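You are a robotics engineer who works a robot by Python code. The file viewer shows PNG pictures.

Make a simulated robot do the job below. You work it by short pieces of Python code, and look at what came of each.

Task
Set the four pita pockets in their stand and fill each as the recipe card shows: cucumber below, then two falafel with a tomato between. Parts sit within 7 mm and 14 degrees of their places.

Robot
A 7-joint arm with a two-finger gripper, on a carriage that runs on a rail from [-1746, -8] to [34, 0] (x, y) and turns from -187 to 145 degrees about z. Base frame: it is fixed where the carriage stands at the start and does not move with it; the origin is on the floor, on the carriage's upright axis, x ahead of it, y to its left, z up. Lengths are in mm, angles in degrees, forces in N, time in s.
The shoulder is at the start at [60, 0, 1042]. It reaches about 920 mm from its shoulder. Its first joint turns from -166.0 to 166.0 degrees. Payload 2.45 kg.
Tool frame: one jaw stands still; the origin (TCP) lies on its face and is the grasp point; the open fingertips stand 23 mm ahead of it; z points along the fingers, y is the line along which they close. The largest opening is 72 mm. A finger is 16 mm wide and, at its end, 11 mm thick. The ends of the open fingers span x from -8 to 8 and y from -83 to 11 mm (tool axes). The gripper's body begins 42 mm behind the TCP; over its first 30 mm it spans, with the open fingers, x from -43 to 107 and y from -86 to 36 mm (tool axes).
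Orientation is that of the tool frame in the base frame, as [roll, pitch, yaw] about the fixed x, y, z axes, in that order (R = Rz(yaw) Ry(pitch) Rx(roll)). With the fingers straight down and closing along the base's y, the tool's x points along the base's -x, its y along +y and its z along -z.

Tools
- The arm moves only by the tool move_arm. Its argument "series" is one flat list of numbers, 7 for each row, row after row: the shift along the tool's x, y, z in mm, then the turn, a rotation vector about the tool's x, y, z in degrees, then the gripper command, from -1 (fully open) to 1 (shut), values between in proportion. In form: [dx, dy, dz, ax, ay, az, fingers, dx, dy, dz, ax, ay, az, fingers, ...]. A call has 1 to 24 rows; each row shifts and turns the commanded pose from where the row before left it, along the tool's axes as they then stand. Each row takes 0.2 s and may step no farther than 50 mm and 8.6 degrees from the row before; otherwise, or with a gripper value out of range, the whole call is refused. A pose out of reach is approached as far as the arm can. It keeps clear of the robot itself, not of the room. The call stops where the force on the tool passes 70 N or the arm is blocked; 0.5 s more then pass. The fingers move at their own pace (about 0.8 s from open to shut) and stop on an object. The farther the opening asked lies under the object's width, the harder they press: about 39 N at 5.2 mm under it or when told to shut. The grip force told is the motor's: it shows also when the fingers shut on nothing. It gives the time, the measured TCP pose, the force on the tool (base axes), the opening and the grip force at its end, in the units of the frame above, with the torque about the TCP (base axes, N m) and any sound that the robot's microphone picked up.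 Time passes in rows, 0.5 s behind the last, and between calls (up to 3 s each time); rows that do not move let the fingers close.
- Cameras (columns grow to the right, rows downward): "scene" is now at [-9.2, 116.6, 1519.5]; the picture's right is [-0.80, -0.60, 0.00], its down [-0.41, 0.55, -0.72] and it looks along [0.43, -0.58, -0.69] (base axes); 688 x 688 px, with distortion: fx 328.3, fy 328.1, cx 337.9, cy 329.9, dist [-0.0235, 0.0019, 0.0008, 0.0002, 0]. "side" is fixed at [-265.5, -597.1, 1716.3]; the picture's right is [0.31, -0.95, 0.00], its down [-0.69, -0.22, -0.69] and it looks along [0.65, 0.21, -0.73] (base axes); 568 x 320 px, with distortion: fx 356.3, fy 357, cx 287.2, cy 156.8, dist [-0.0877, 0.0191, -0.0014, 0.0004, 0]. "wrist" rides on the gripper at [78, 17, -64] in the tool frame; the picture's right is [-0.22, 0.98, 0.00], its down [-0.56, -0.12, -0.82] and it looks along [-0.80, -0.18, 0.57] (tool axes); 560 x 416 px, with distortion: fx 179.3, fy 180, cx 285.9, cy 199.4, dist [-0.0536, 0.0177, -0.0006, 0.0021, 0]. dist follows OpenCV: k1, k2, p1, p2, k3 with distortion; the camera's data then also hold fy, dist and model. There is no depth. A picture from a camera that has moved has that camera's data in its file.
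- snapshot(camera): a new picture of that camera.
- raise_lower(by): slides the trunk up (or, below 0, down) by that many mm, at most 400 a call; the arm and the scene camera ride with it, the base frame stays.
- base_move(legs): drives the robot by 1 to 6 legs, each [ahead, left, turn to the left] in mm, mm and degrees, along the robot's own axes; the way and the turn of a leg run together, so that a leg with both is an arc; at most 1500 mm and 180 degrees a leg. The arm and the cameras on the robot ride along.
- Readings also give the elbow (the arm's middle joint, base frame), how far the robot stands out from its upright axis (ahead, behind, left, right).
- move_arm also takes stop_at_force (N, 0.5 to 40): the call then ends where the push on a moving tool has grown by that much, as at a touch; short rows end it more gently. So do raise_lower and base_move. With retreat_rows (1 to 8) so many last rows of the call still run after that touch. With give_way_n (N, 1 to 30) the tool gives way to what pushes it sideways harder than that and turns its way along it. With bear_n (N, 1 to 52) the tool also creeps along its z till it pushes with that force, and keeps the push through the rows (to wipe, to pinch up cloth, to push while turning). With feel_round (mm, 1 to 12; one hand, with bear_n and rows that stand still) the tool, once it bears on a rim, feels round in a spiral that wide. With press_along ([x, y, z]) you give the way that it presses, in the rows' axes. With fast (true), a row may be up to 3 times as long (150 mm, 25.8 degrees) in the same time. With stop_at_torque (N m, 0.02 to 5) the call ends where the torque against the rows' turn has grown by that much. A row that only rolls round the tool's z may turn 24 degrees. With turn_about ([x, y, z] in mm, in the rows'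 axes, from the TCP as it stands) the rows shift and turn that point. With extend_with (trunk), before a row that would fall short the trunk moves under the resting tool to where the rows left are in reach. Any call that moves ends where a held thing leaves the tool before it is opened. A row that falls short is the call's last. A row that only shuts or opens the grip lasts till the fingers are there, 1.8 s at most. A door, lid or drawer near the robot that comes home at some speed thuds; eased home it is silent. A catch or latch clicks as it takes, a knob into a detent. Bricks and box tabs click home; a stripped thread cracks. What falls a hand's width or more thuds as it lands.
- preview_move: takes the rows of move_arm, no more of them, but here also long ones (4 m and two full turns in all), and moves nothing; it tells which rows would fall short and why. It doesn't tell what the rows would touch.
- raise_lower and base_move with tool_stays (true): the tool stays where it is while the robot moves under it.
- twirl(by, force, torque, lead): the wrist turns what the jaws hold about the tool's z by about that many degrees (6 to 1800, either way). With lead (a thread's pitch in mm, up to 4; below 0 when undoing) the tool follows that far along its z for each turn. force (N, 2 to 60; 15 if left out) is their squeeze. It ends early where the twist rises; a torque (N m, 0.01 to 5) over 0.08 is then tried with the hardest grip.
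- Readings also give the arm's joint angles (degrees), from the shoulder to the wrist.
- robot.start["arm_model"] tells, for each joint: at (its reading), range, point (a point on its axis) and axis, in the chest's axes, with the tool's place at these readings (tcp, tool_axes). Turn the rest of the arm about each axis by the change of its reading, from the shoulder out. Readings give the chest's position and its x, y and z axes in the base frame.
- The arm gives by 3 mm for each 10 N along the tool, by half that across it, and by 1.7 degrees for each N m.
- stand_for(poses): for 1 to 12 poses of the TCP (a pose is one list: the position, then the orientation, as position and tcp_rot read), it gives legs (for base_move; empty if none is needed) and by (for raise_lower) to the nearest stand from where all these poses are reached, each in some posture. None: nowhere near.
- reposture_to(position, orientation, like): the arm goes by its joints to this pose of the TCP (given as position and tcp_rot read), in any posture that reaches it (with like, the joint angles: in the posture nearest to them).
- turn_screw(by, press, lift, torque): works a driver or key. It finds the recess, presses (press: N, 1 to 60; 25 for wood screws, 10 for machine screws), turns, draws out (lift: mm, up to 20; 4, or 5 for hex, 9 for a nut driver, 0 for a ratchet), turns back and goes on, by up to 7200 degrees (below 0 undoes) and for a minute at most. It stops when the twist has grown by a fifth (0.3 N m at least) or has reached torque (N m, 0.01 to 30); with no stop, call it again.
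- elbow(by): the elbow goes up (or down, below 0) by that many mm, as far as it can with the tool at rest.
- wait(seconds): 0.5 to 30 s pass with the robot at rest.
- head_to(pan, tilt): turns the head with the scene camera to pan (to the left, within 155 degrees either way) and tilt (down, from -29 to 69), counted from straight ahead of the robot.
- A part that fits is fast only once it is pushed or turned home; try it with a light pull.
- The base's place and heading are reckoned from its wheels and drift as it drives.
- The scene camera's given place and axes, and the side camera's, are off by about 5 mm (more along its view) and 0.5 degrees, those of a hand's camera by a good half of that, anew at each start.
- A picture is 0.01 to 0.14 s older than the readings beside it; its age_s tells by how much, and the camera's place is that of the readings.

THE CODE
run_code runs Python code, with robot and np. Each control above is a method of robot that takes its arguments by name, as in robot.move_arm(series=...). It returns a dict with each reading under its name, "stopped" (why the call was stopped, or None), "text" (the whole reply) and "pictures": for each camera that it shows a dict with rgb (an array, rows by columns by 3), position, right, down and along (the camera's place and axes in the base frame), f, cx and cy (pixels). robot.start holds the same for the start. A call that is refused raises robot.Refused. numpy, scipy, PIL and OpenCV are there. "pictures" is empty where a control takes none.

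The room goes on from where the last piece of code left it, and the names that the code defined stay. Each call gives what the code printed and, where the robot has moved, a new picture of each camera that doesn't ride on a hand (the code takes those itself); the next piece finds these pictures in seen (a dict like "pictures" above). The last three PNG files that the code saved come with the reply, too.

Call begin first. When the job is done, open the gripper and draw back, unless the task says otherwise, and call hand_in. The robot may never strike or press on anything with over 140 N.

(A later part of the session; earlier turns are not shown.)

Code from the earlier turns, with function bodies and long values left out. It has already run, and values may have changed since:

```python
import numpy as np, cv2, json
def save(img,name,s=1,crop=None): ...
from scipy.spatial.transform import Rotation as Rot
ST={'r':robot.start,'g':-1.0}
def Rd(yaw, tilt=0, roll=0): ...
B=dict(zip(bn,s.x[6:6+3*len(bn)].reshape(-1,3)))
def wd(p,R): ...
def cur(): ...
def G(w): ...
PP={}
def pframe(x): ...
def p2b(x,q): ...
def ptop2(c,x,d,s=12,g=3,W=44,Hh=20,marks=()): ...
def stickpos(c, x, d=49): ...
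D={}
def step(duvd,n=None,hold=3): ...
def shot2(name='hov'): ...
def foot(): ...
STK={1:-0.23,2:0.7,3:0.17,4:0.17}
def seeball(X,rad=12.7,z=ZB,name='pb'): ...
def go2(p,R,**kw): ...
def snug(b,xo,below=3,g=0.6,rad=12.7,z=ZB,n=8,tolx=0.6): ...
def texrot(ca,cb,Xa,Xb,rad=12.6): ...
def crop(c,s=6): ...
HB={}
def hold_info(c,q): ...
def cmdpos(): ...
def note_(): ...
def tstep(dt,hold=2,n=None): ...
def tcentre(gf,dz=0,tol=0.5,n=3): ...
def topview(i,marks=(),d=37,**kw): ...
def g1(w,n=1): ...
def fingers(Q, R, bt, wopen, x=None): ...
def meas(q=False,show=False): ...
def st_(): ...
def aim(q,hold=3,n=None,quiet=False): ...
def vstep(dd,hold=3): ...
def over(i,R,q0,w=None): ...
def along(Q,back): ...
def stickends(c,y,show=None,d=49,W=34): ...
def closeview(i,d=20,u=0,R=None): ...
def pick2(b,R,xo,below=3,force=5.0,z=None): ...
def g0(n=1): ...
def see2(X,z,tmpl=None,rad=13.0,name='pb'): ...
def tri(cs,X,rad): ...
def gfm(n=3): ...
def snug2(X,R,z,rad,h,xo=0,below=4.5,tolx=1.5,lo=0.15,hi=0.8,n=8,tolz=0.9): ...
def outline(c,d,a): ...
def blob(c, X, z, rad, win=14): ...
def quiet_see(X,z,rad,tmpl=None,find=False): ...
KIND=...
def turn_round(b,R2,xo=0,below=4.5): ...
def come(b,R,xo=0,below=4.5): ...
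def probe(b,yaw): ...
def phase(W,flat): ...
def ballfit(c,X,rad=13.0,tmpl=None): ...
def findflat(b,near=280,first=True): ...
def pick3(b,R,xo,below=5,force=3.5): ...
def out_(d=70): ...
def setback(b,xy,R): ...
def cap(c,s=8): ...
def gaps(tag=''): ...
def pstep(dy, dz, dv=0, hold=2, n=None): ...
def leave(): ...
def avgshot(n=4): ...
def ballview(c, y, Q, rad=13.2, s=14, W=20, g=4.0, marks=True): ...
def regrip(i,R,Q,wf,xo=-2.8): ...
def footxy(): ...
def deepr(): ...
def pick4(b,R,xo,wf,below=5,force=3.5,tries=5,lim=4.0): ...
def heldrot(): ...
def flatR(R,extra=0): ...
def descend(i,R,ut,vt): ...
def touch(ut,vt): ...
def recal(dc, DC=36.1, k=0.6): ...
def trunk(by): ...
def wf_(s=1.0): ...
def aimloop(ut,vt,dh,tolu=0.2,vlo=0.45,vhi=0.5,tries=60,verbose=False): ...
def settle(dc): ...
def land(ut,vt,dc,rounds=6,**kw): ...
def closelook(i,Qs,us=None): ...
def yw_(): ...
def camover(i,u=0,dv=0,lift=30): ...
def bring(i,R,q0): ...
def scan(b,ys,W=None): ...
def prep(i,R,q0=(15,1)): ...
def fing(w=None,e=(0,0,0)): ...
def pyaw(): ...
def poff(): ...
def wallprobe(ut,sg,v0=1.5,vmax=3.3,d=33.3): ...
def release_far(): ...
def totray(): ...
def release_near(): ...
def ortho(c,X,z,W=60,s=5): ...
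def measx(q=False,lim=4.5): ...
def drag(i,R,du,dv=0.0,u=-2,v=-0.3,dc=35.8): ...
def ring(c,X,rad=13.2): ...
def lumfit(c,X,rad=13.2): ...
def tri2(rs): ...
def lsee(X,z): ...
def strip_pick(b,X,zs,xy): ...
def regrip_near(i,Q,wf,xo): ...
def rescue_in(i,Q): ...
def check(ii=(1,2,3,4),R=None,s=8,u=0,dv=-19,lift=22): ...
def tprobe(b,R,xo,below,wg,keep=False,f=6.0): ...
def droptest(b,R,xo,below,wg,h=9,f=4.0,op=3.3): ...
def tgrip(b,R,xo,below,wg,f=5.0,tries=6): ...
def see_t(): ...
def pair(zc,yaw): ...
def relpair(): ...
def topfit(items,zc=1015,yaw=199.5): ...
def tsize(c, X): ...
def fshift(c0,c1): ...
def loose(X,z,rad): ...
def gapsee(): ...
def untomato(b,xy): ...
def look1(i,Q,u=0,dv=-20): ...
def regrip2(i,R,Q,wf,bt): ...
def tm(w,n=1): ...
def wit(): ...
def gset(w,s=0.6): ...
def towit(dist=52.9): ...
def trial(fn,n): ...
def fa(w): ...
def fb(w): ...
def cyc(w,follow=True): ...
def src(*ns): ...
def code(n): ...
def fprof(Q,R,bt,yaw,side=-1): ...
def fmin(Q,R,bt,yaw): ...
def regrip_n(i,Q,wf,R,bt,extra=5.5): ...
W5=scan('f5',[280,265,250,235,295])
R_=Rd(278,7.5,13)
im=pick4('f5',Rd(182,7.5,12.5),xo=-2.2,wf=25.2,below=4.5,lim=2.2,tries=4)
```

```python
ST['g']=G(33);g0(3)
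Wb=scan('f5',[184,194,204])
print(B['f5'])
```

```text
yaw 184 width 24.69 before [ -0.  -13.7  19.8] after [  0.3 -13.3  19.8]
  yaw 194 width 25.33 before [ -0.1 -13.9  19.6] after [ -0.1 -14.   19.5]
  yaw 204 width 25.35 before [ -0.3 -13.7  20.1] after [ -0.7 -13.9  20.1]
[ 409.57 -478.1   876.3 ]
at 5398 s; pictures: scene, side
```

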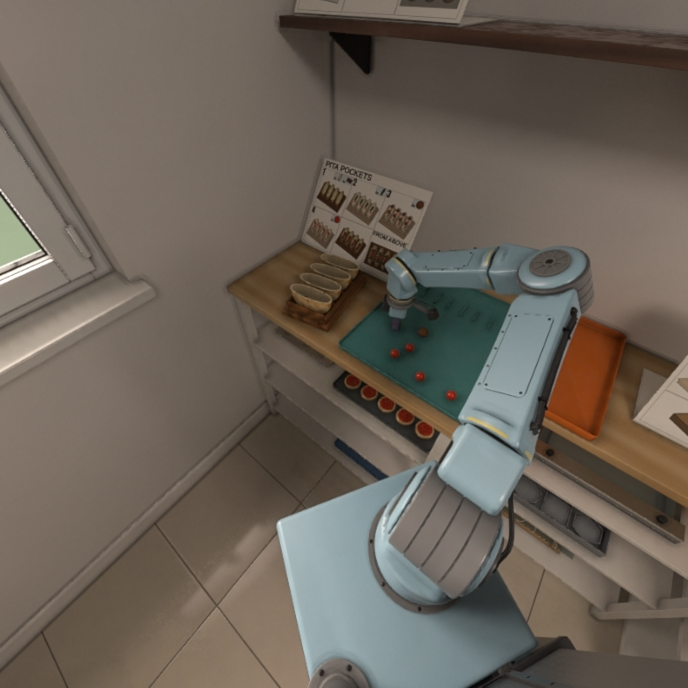

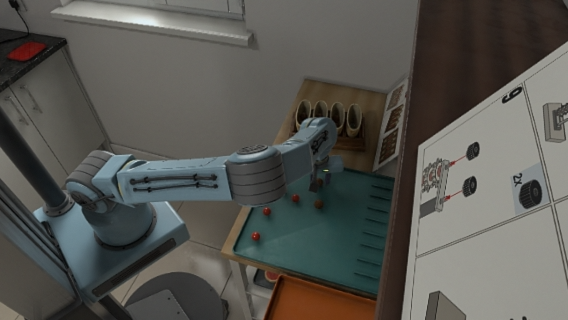

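```python
W5=dict(Wb)
scan('f5',[172,160],W5)
if min(W5.values())>24.1:
    turn_round('f5',Rd(190))
    for y_ in (218,232,246,260,274,288,302,316):
        scan('f5',[y_],W5)
        if min(W5.values())<24.1:break
print(sorted((round(k),float(round(v,2))) for k,v in W5.items()),B['f5'],ST['r']['joint angles'])
```

```text
yaw 172 width 23.64 before [ -0.3 -13.6  20.2] after [ -0.5 -12.4  20.2]
  yaw 160 width 24.92 before [ -1.2 -13.3  20.3] after [ -1.1 -12.8  20.3]
[(160, 24.92), (172, 23.64), (184, 24.69), (194, 25.33), (204, 25.35)] [ 409.49 -476.01  876.3 ] [58.7, 69.5, 62.7, 97.1, -90.6, 72.8, -2.7]
at 5414 s; pictures: scene, side
```

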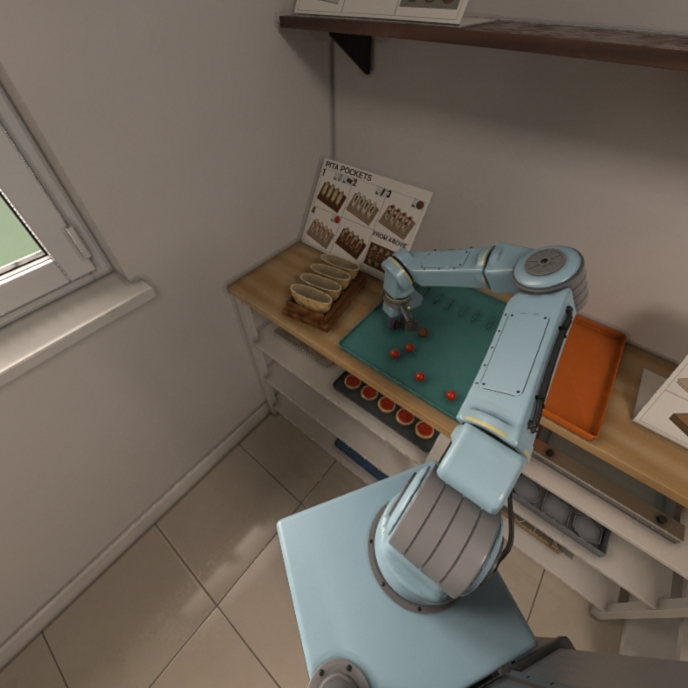

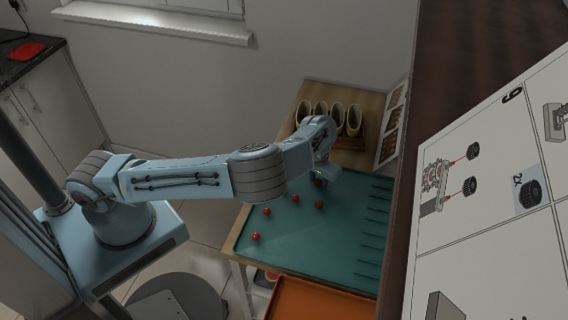

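```python
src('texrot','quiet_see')
turn_round('f5',Rd(165));ca=quiet_see(B['f5'],876.3,13.2)
for dy_ in (4,10):
    turn_round('f5',Rd(165+dy_));cb=quiet_see(B['f5'],876.3,13.2)
    print(dy_,texrot(ca,cb,ca['Y'],cb['Y'],13))
```

```text
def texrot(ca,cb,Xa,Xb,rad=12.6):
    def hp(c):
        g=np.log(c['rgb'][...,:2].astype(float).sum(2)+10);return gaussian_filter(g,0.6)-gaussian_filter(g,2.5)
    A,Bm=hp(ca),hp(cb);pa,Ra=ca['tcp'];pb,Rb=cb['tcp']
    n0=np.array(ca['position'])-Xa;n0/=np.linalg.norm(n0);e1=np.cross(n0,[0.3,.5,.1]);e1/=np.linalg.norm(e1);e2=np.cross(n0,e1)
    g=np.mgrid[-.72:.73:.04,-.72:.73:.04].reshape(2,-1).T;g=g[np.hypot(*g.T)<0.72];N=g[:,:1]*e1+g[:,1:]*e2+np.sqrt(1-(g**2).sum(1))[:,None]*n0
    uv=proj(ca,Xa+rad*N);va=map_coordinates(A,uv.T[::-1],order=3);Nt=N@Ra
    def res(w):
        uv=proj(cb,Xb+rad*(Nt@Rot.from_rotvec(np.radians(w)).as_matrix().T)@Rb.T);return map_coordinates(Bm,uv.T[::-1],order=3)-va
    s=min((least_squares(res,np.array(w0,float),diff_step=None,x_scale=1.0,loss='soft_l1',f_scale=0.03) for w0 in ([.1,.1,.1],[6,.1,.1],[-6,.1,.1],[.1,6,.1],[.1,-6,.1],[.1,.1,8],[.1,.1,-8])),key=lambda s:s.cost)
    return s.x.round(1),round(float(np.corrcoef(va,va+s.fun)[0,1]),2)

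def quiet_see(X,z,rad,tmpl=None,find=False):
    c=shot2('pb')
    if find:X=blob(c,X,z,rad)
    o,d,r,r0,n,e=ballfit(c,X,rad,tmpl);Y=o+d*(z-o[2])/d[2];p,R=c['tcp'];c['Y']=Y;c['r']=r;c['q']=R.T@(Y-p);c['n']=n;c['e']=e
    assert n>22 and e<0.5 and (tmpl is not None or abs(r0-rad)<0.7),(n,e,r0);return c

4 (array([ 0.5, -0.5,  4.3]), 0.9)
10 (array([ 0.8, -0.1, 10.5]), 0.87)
at 5417 s; pictures: scene, side
```

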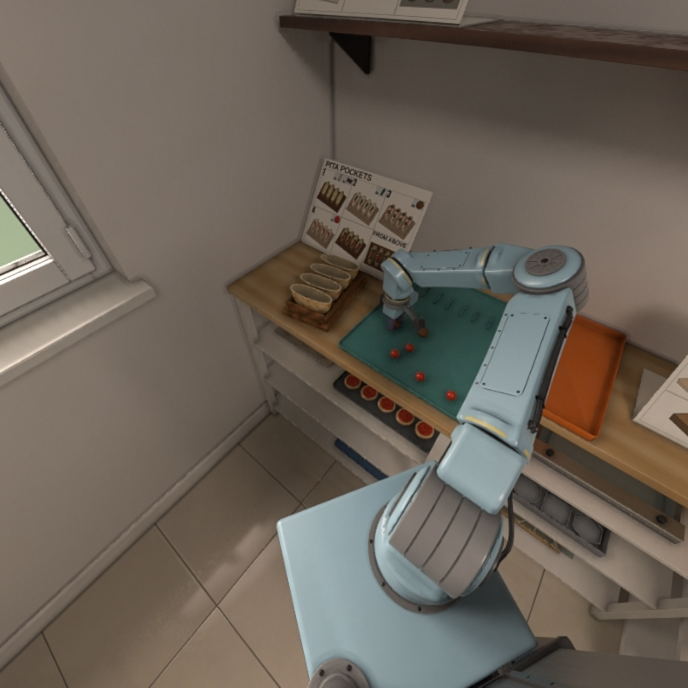

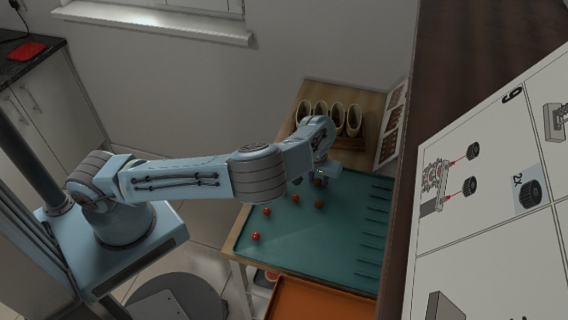

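```python
Wb=scan('f5',[173])
def pick5(b,R,xo,wf,below=4.5,force=3.8,tries=4,lim=3.0,limz=3.5):
    K=KIND[b[0]];turn_round(b,R,xo,below);cr=quiet_see(B[b],K['z'],K['rad']);B[b]=cr['Y']
    for k in range(tries):
        c0=snug2(B[b],R,K['z'],K['rad'],wf/2+0.63,xo=xo,below=below,tolx=0.55,lo=0.0,hi=0.6,n=14,tolz=0.6)
        ST['g']=G(wf-force/7.5);g0(4);gf=gfm(5);c2=quiet_see(c0['Y'],K['z'],K['rad'],tmpl=c0['r'])
        r0=texrot(cr,c0,cr['Y'],c0['Y'],13)[0];r2=texrot(c0,c2,c0['Y'],c2['Y'],13)[0];rt,cc=texrot(cr,c2,cr['Y'],c2['Y'],13)
        wn=wf-force/7.5+gf/7.5
        print('gf %.1f width %.2f'%(gf,wn),'before',c0['q'].round(2),r0,'held',c2['q'].round(2),r2,'total',rt,cc)
        if 2.0<gf<7 and abs(r2[0])<lim and abs(r2[1])<3 and abs(rt[2])<limz and abs(c2['q'][0]-xo)<1.1:break
        wf=wn if gf>0.8 else wf-0.7;ST['g']=G(wn+3.4);g0(4);c3=quiet_see(c2['Y'],K['z'],K['rad']);r3=texrot(cr,c3,cr['Y'],c3['Y'],13);print('   let go',c3['q'].round(2),r3);B[b]=c3['Y']
        if abs(r3[0][2])>3:
            R=Rot.from_euler('z',-r3[0][2],degrees=True).as_matrix()@R;print('   hand follows');ST['g']=G(K['wo']);g0(3);turn_round(b,R,xo,below)
    else: raise Exception('no clean grip')
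    q=c2['q'];HB.update(c=c2,bt=np.array([q[0],0.65*-(wn/2+0.63)+0.35*(q[1]-0.3),q[2]]),w=wn,hq=c2['q'],b=b,rot=r2,rt=rt,Rpick=R,cr=cr);p,R1=c2['tcp'];d=R1.T@(c2['Y']-c2['position']);HB['dir']=d/np.linalg.norm(d);print('bt',HB['bt'])
    return np.hstack([crop(cr),crop(c2)])
im=pick5('f5',Rd(150.5,7.5,11.5),xo=-2.2,wf=25.2,lim=3.2);save(im,'a.png')
```

```text
yaw 173 width 23.77 before [  0.3 -13.9  19.5] after [  1.  -12.6  19.5]
gf 3.9 width 25.22 before [ -2.   -13.31  19.83] [-2.3 -0.4 -1.6] held [ -2.51 -13.38  19.82] [-1.4  0.1  0.5] total [-3.8 -0.3 -1.1] 0.93
bt [ -2.51 -13.39  19.82]
at 5430 s; pictures: scene, side, a.png
```

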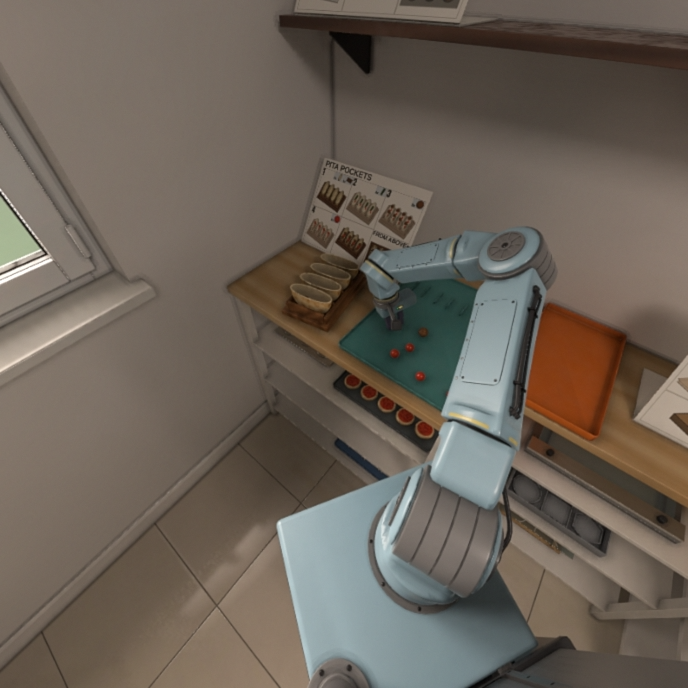

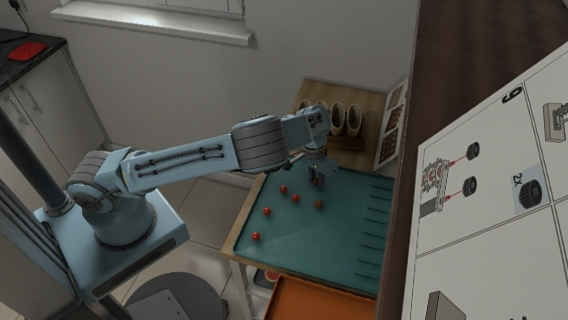

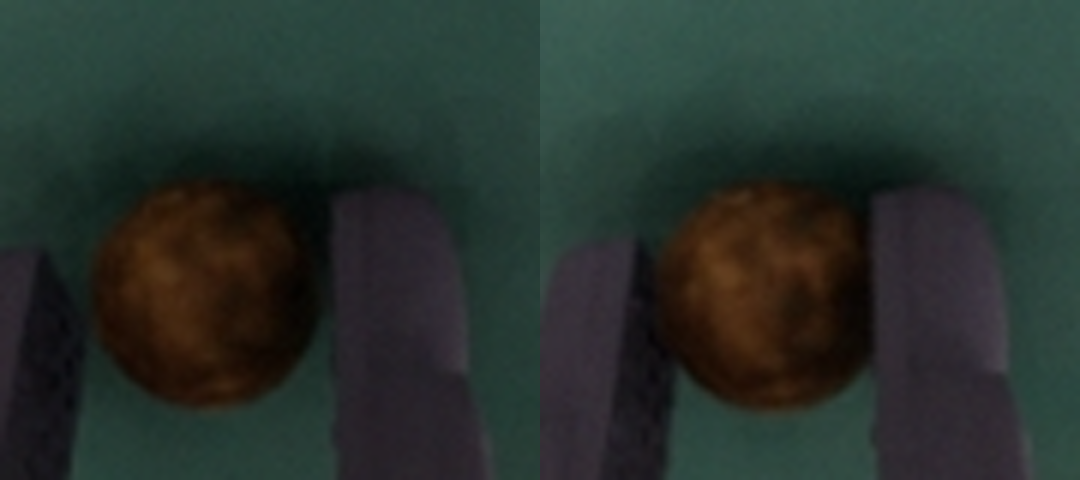

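```python
HB['rot']=np.array([-3.3,0,0])
R=flatR(Rd(270+PP[4][3],7.5,11.5))
c,y,e=prep(4,R)
print(y,ST['r']['joint angles'],ST['r']['trunk travel left (down, up)'])
print(fingers([21.6,2.4,36],R,HB['bt'],HB['w']+3.3,x=PP[4]))
save(ptop2(c,y,49,marks=[(0,0)]),'a.png')
```

```text
turn in grip (array([-0.2, -0.5, -0.3]), 0.91) 4.1
fit 0.13 44 [   2.5  -19.2 -112.5]
stick [-25.7  20.5  -2.6] [-2.5 -0.3 46.2 13.8]
[ 662.34 -530.52  944.23    8.15    0.02   -0.01] [25.6, 75.5, 66.6, 46.7, -87.4, 79.6, -135.0] [-577.0, 13.0]
{'fix': (np.float64(6.3), array([-0.8, -9.4, 45.3]), 'lowest', np.float64(47.4)), 'mov': (np.float64(2.1), array([48.1,  8.1, 34.6]), 'lowest', np.float64(37.4))}
at 5443 s; pictures: scene, side, a.png
```

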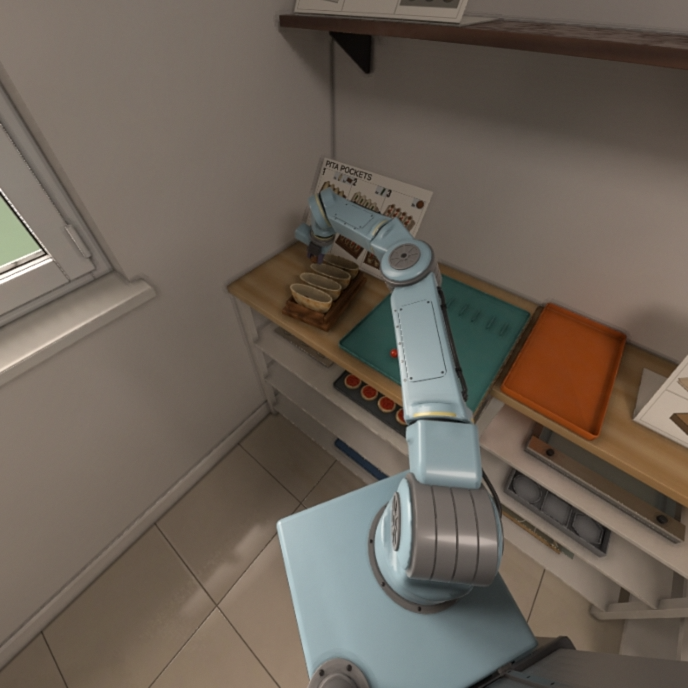

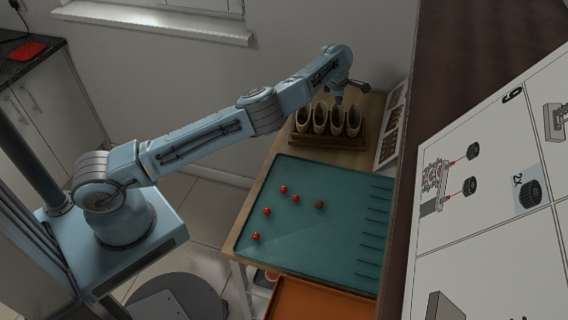

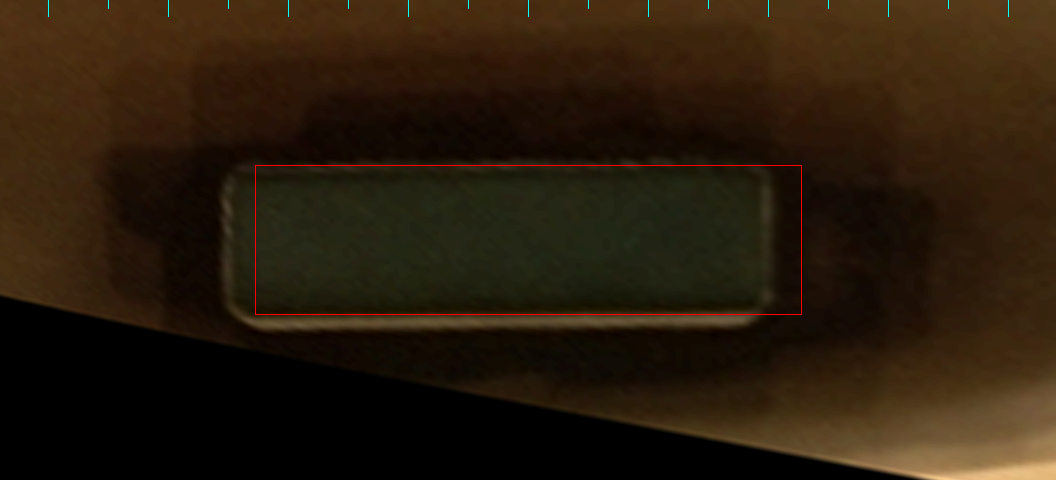

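```python
c,y,e=drag(4,R,4.5,u=-4,v=0.0,dc=36.0)
print(stickpos(c,y),y)
save(ptop2(c,y,49,marks=[(0,0)]),'a.png')
```

```text
turn in grip (array([ 0.1, -0.7, -0.5]), 0.89) 3.7
  aim [-4.31  0.   33.  ] ball [-3.45  0.   33.39] F [0.07, 0.39, 0.23] pita [ -2.36   0.76 945.17] yaw -2.80 roll [0. 0.]
  ball [-3.41  0.06 35.39] F [-0.54, 0.14, 0.0] pita [ -2.41   0.73 944.46] yaw -2.79 roll [-0. -0.]
  ball [-2.61  0.39 36.07] F [0.11, -0.59, 0.41] pita [ -2.32   0.36 944.79] yaw -2.91 roll [-0.1 -0. ]
  ball [-1.41 -0.24 36.27] F [0.34, 0.15, 1.72] pita [ -2.56   1.   944.68] yaw -2.74 roll [-0.1  0. ]
  ball [-1.66  0.49 36.12] F [-0.09, 0.31, 0.76] pita [ -1.48   0.26 944.84] yaw -2.81 roll [-0.  0.]
  ball [-0.33 -0.01 36.07] F [0.11, -0.13, 0.2] pita [ -1.89   0.73 944.78] yaw -2.88 roll [-0.  0.]
  ball [ 0.93  0.19 36.  ] F [-0.12, -0.16, -0.05] pita [ -2.25   0.56 944.37] yaw -2.84 roll [-0.1 -0. ]
turn in grip (array([-0.1, -0.7, -0.5]), 0.89) 4.2
fit 0.14 45 [  -3.1  -18.3 -111.6]
stick [-25.4  21.4  -2. ]
[-2.  -0.3 46.4 13.8] [ 661.96 -531.08  945.26    8.15    0.      0.  ]
at 5467 s; pictures: scene, side, a.png
```

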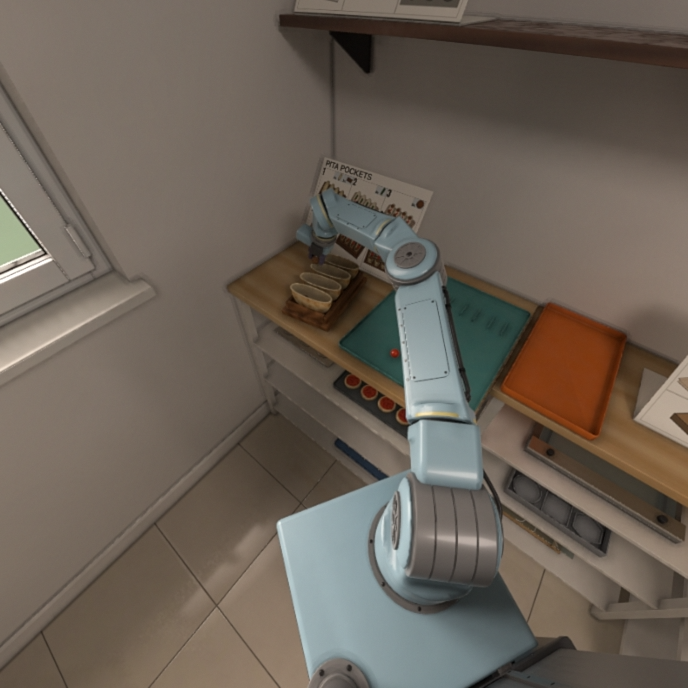

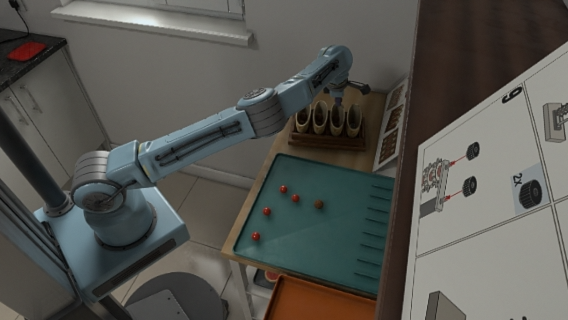

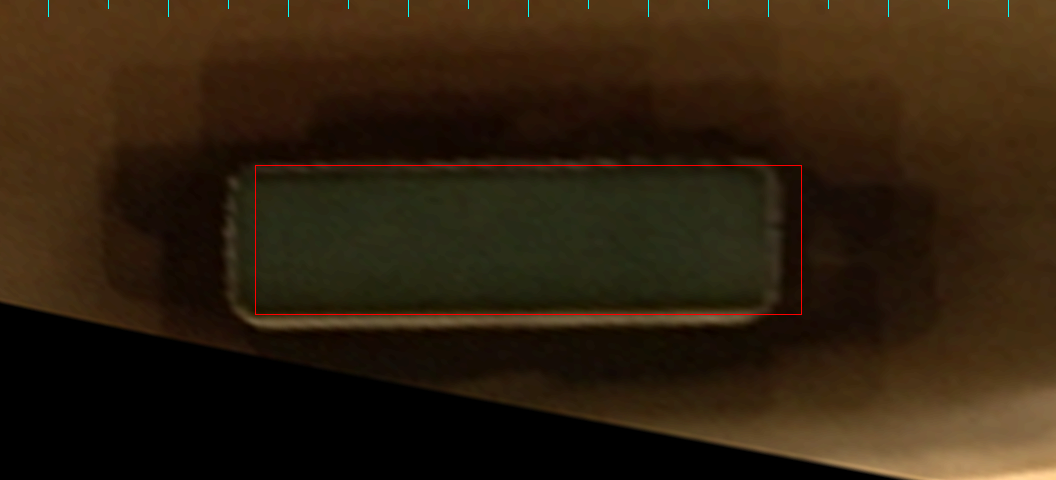

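```python
def drag2(i,R,du,u=-4,v=0.0,dc=36.3,n=10,f=(1.0,2.2)):
    bring(i,R,(u,v));zt=pframe(PP[i])[1].T@R[:,2]
    for d in (-8,10,22,29,33.0):aim([u-(36-d)*0.4*zt[0],v,d],quiet=d<33)
    trunk(-max(1.0,dc-D['tx'][2]+0.1));wf_(0.8);measx();u0=D['tx'][0];sg=np.sign(du)
    for k in range(n):
        F=D['F'][2];dz=0.45 if F<f[0] else (0.1 if F<f[1] else -0.3)
        step([0.8*sg*(F>0.5),np.clip(v-D['tx'][1],-.3,.3),dz],n=2,hold=3);measx()
        if abs(D['tx'][0]-u0)>abs(du)-0.5:break
    trunk(3);meas(q=True);step([-0.8*sg,0,-20],n=4,hold=1);meas(q=True);leave();heldrot();trunk(-1)
    c,y=camover(i,u=-3,dv=-18,lift=26);e=stickends(c,y)[0];print('stick',e,stickpos(c,y));return c,y,e
c,y,e=drag2(4,R,4.5)
print(y)
save(ptop2(c,y,49,marks=[(0,0)]),'a.png')
```

```text
turn in grip (array([ 0.3, -0.4, -0.5]), 0.9) 3.8
  aim [-4.31  0.   33.  ] ball [-3.59  0.98 31.99] F [0.29, -0.01, -0.03] pita [ -0.91  -1.29 944.02] yaw -2.85 roll [-0.1 -0. ]
  ball [-3.58  0.96 36.07] F [-0.02, 0.24, 0.07] pita [ -0.91  -1.27 943.69] yaw -2.98 roll [-0. -0.]
  ball [-3.57  0.89 36.05] F [0.4, -0.14, 0.15] pita [ -0.94  -1.5  943.23] yaw -3.00 roll [-0.1 -0. ]
  ball [-4.13  0.76 36.28] F [0.53, 0.58, 2.12] pita [ -0.35  -1.67 943.04] yaw -2.85 roll [-0. -0.]
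  ball [-3.62  0.54 36.31] F [-0.55, -0.48, 2.66] pita [ -0.06  -1.8  942.98] yaw -2.82 roll [-0. -0.]
  ball [-3.4   0.16 36.3 ] F [-0.55, 0.38, 2.76] pita [  0.5   -1.72 943.24] yaw -2.93 roll [0. 0.]
  (guard) [-2.43 -0.1  36.31] F [-0.84, 0.34, 2.95] pita [  0.35  -1.62 943.56] yaw -2.85 roll [0. 0.]
  ball [-1.72  0.32 36.11] F [-0.44, -0.14, 1.1] pita [  0.4   -1.97 943.64] yaw -3.02 roll [-0. -0.]
  ball [-0.51 -0.47 36.34] F [-0.57, 0.25, 2.55] pita [  0.03  -1.47 943.78] yaw -2.97 roll [0.1 0.1]
  ball [-0.17 -0.35 36.3 ] F [-0.4, -0.37, 2.52] pita [  0.49  -1.33 944.03] yaw -3.00 roll [0.1 0.1]
  ball [ 0.85  0.35 36.2 ] F [-0.14, 0.28, 0.82] pita [  0.25  -1.69 944.23] yaw -2.87 roll [-0.1 -0. ]
turn in grip (array([ 0.3, -1.2, -0.3]), 0.89) 6.6
   err [-1.92  1.15  0.2 ] [-0.07 -0.09  0.2 ]
fit 0.1 42 [  -3.4  -16.5 -111.2]
stick [-21.7   24.8    1.55] [ 1.5 -0.4 46.2 13.6]
[ 662.24 -532.62  945.11    8.39    0.01   -0.01]
at 5494 s; pictures: scene, side, a.png
```

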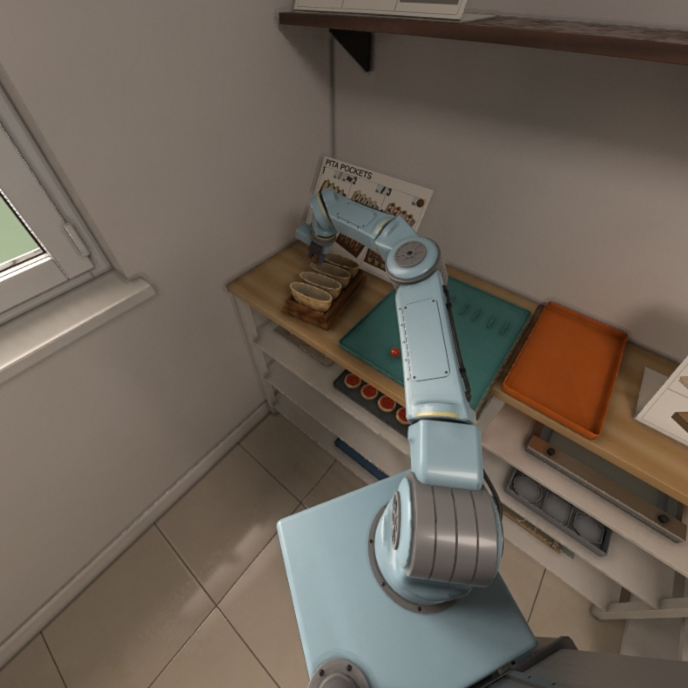

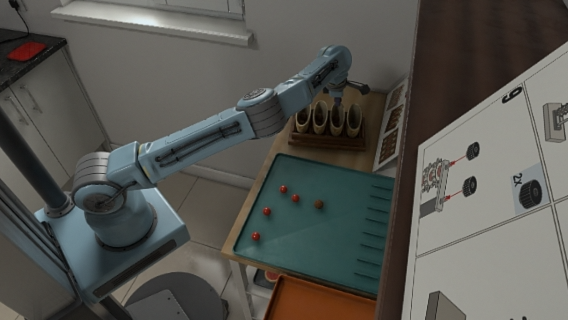

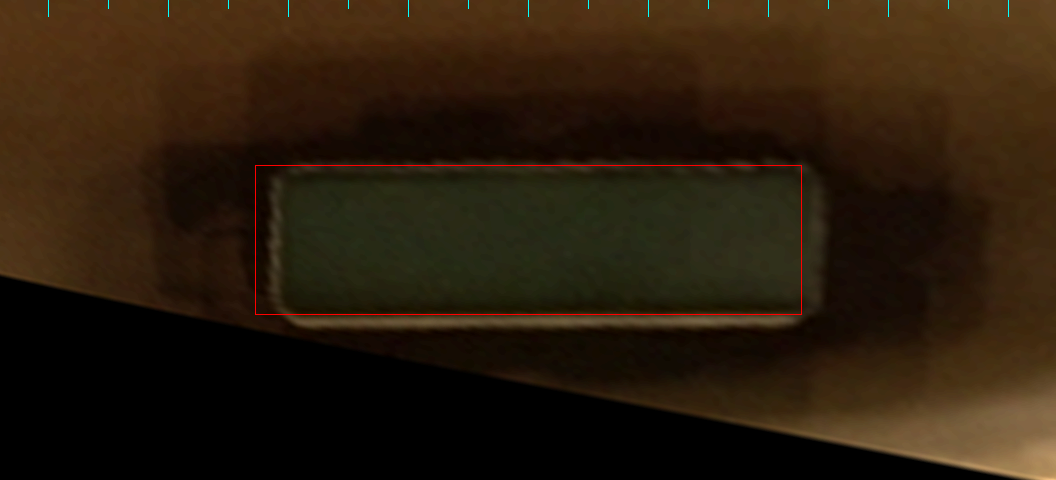

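```python
c,y,e=drag2(4,R,-2.1,u=0)
print(y)
save(ptop2(c,y,49,marks=[(0,0)]),'a.png')
```

```text
turn in grip (array([ 0.3, -1.1, -0.4]), 0.91) 6.9
  aim [-0.31  0.   33.  ] ball [-0.41  0.21 32.26] F [0.08, -0.01, -0.07] pita [ -0.06   0.12 943.77] yaw -2.75 roll [-0.1 -0. ]
  ball [-0.4   0.03 36.16] F [0.18, 0.04, 1.12] pita [ -0.07   0.32 943.52] yaw -2.79 roll [0.1 0. ]
  ball [-1.39 -0.4  36.28] F [0.42, -0.32, 0.93] pita [  0.15   0.67 943.56] yaw -2.88 roll [-0.1  0. ]
  ball [-1.92  0.26 36.29] F [0.45, -0.29, 2.33] pita [ -0.14   0.31 943.11] yaw -2.87 roll [-0.1  0. ]
  ball [-1.99  0.42 36.32] F [0.39, -0.05, 2.27] pita [ -0.89  -0.07 943.44] yaw -2.91 roll [-0.1 -0. ]
  ball [-3.72  0.39 36.16] F [0.16, 0.31, 0.66] pita [  0.02  -0.38 943.58] yaw -2.87 roll [-0. -0.]
turn in grip (array([ 0.7, -0.7, -0.7]), 0.9) 7.4
fit 0.13 47 [  -3.8  -19.4 -111. ]
stick [-23.9  22.5  -0.7] [-0.7 -0.3 46.2 13.8]
[ 662.55 -530.27  945.12    8.26    0.03   -0.01]
at 5516 s; pictures: scene, side, a.png
```

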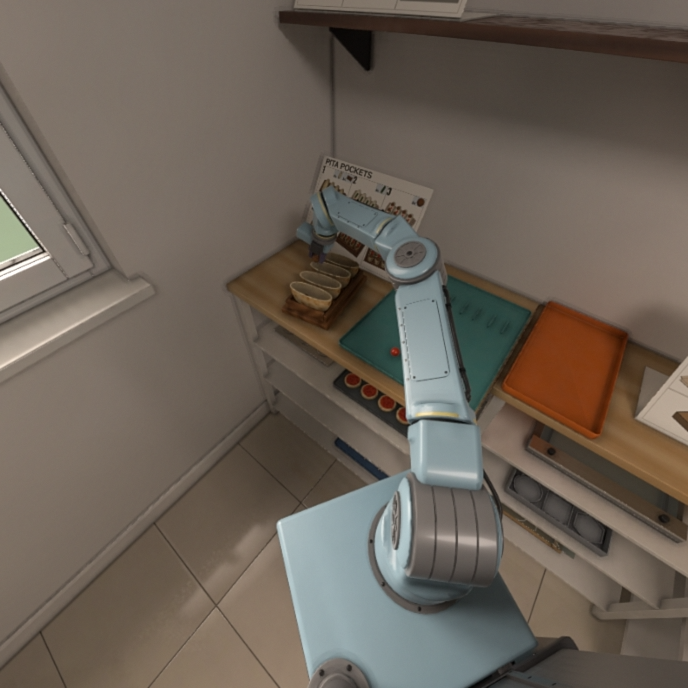

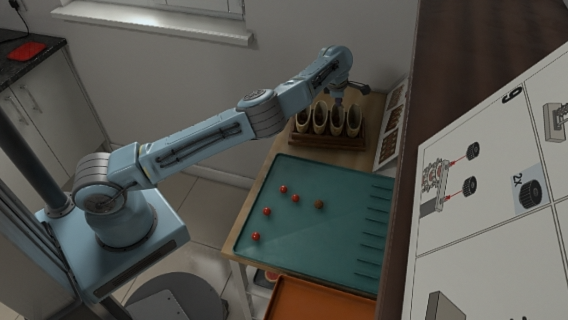

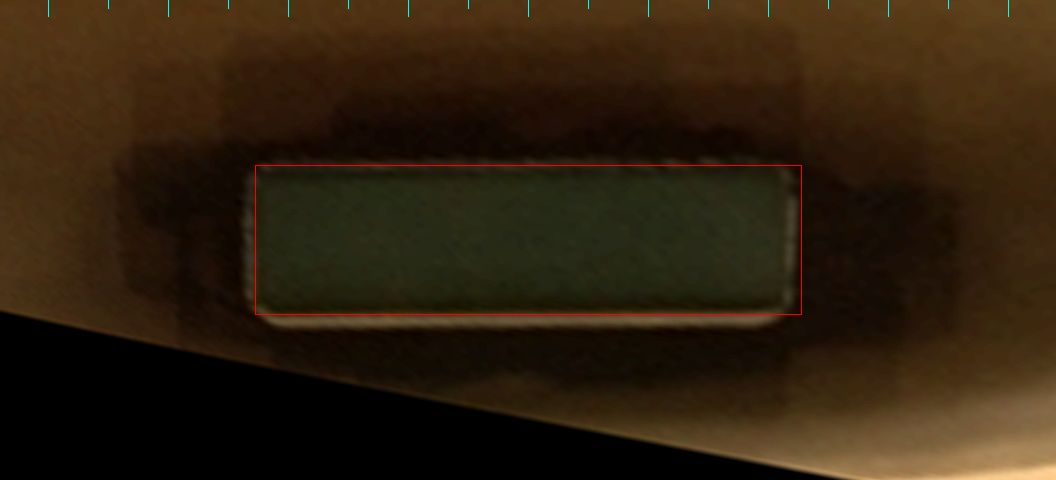

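```python
c,y,e=drag2(4,R,1.3,u=-2,f=(0.8,1.6))
save(ptop2(c,y,49,marks=[(0,0)]),'a.png')
STK[4]=e[2]
def heldpos():
    totray();p,R_=cur();go2([430,-470,930],R_);c=shot2('hp');p,R1=c['tcp'];X=p+R1@HB['hq']
    o,d,r,r0,n,e=ballfit(c,X,13.2,HB['c']['r']);dt=R1.T@d;ot=R1.T@(o-p)
    s=(HB['hq'][0]-ot[0])/dt[0];q=ot+s*dt;print('held now',q.round(2),'was',HB['hq'].round(2),n,round(e,2),'gf',gfm(4),'w',(1-ST['g'])*36+gfm(4)/7.5);heldrot();return c,q
c,q=heldpos();save(np.hstack([crop(HB['c']),crop(c)]),'b.png')
```

```text
turn in grip (array([ 0.6, -0.6, -0.4]), 0.9) 6.1
  aim [-2.31  0.   33.  ] ball [-2.48 -1.03 33.13] F [-0.11, -0.24, -0.08] pita [ -0.17   2.11 944.89] yaw -2.88 roll [-0.1 -0. ]
  ball [-2.47 -1.27 36.21] F [-0.28, -0.17, 0.37] pita [ -0.17   2.33 944.69] yaw -2.74 roll [-0.1  0. ]
  ball [-2.46 -1.26 36.19] F [-0.01, 0.0, 0.45] pita [ -0.17   2.62 944.22] yaw -2.74 roll [-0.1  0.1]
  (guard) [-2.72 -0.59 36.44] F [0.89, -0.3, 3.27] pita [  0.13   2.24 944.08] yaw -2.78 roll [-0.2 -0. ]
  ball [-2.38 -0.3  36.44] F [-0.57, -0.44, 2.33] pita [  0.57   2.23 944.37] yaw -2.68 roll [-0.2  0. ]
  ball [-1.24 -0.78 36.26] F [-0.37, 0.02, 2.86] pita [  0.25   3.01 944.46] yaw -2.98 roll [-0.1  0. ]
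turn in grip (array([ 0.7,  0.2, -0.6]), 0.89) 7.0
fit 0.15 48 [  -3.6  -18.  -109.6]
stick [-22.7  23.9   0.6] [ 0.6  0.1 46.4 13.8]
held now [ -2.51 -13.24  20.2 ] was [ -2.51 -13.38  19.82] 41 0.12 gf 6.725 w 25.61333333333333
turn in grip (array([ 0.4,  0.1, -0.4]), 0.92) 7.0
at 5544 s; pictures: scene, side, a.png, b.png
```

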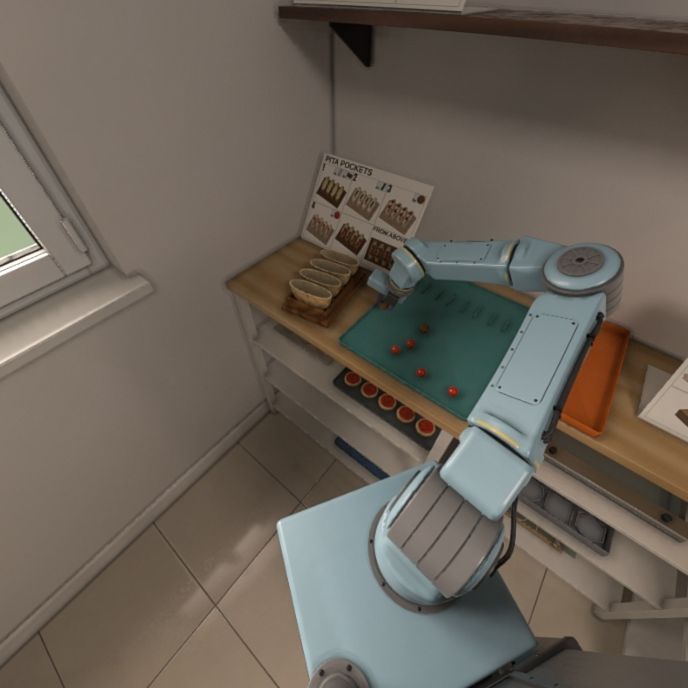

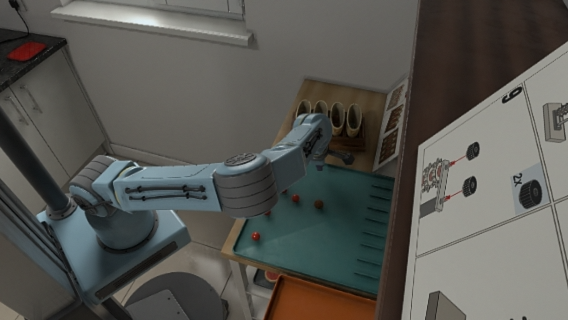

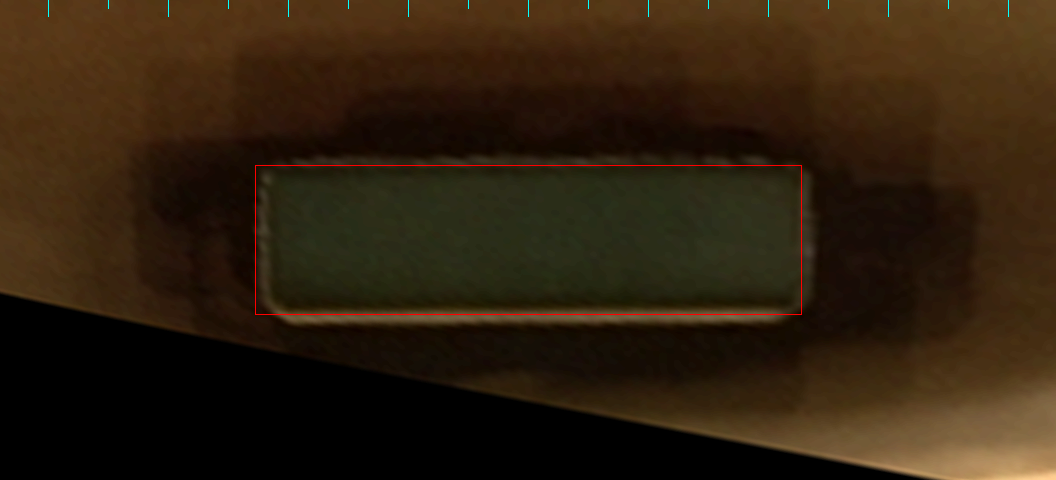

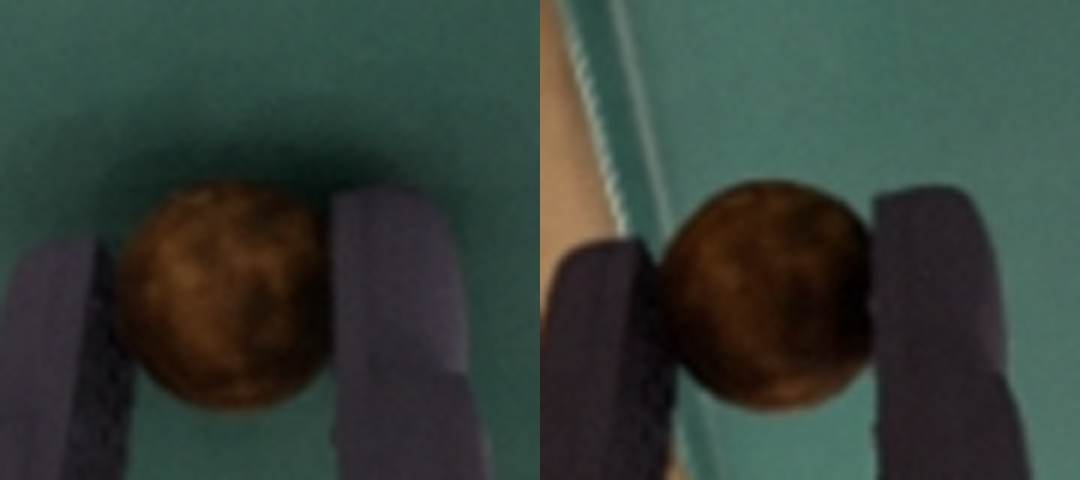

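```python
HB['w']=25.45;STK[4]=0.6;PP[4][3]=8.2
trunk(ST['r']['trunk travel left (down, up)'][1]-14)
R=flatR(Rd(270+PP[4][3],7.5,11.5),-0.2)
go2([480,-450,1015],R)
r=robot.elbow(by=40);ST['r']=r;print(r['joint angles'],r['position'],cur()[0]);ST['P']=max(ST['P'],1.0)
ut=STK[4]+21.95
descend(4,R,ut,1.5)
land(ut,2.3,36.0,tolu=.15,vlo=.35,vhi=.35)
print(fing(HB['w']+3.3),ST['r']['joint angles'])
```

```text
[56.2, 55.0, 63.8, 97.4, -74.5, 56.8, -117.9] [480.6, -449.8, 1017.4] [ 480.39 -449.86 1015.88]
turn in grip (array([ 0.7,  0. , -0.4]), 0.93) 6.6
  aim [21.6  1.  27. ] ball [20.39  0.68 26.44] F [-0.02, -0.13, -0.4] pita [ -1.12   2.17 944.69] yaw -2.67 roll [-0.2 -0. ]
  aim [22.02  1.5  31.  ] ball [21.66  1.5  31.01] F [0.36, -0.13, 0.13] pita [ -1.72   1.98 945.17] yaw -2.68 roll [-0.1  0. ]
down after 4 [22.44  2.7  36.37] F [-0.13, 0.03, 0.54] pita [ -1.36   2.23 945.17] yaw -2.74 roll [0.1 0.1]
{'fix': (6.5, [-0.0, -9.1, 45.5], 47.7), 'mov': (1.2, [49.1, 8.3, 35.1], 37.8)} [24.3, 80.2, 55.3, 36.0, -74.5, 73.4, -145.3]
at 5566 s; pictures: scene, side
```

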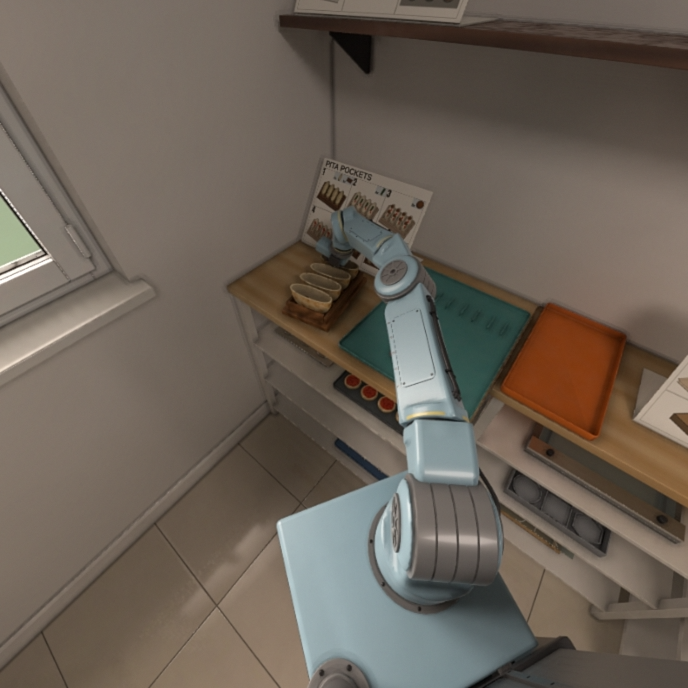

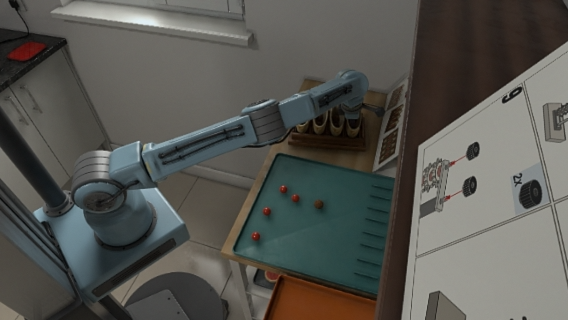

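```python
Fs=[]
for k in range(3): wf_(1.0);meas();Fs.append(D['F'][2])
if np.mean(Fs)<0.45:
    trunk(1.0);trunk(-1.3);wf_(1.0);meas();Fs=[D['F'][2]]
assert np.mean(Fs)>0.4 and abs(D['tx'][0]-ut)<0.35
release_far()
Q=HB['rest'][:2].copy()
go2(cur()[0]+[-15,10,0],Rd(270+PP[4][3],7.5,0))
c,y,im=look1(4,Q);save(im,'a.png');print(Q,y)
```

```text
ball [22.43  2.67 36.37] F [0.13, 0.1, 0.83] pita [ -1.35   2.26 945.16] yaw -2.73 roll [0.1 0.1]
  ball [22.44  2.69 36.37] F [0.03, 0.01, 0.69] pita [ -1.36   2.24 945.16] yaw -2.74 roll [0.  0.1]
  ball [22.41  2.68 36.38] F [0.0, -0.1, 0.51] pita [ -1.33   2.23 945.18] yaw -2.71 roll [0.  0.1]
  open gap fixed 0.45 moving 2.85  x -0.23 z 0.10 F [0.21, -0.14, 0.15] pita [ -0.86   2.25 945.15] yaw -2.54 roll [-0.   0.1]
  away gap fixed 2.12 moving 1.18  x -0.04 z 0.55 F [0.0, -0.15, -0.1] pita [ -0.72   2.09 945.1 ] yaw -2.72 roll [0.1 0. ]
  lift gap fixed 1.55 moving 1.75  x -0.38 z 2.56 F [0, 0, 0] pita [ -0.75   2.11 945.02] yaw -2.62 roll [-0.  0.]
  more gap fixed 3.91 moving -0.61  x -0.27 z 3.98 F [0.21, -0.08, -0.14] pita [  0.53   1.75 945.95] yaw -2.56 roll [-0.1  0. ]
  open gap fixed 3.97 moving 2.43  x -0.26 z 3.94 F [0.01, 0.13, -0.05] pita [  0.58   1.73 946.01] yaw -2.51 roll [-0.1  0.1]
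  up gap fixed 4.06 moving 2.34  x -1.27 z 7.09 F [0.41, 0.58, -0.05] pita [  0.86   2.28 945.27] yaw -2.64 roll [-0.1  0. ]
  up gap fixed 2.65 moving 3.75  x -2.27 z 18.18 F [0, 0, 0] pita [ -0.13   1.75 945.81] yaw -2.55 roll [0. 0.]
  up gap fixed 2.04 moving 4.36  x -5.94 z 42.56 F [0, 0, 0] pita [ -0.76   2.08 945.76] yaw -2.51 roll [-0.1 -0. ]
fit 0.12 60 [   0.2  -21.2 -115.7]
[-22.7    6.6   -8.05]
[22.41  2.68] [ 661.85 -530.21  946.14    8.31    0.01    0.  ]
at 5581 s; pictures: scene, side, a.png
```

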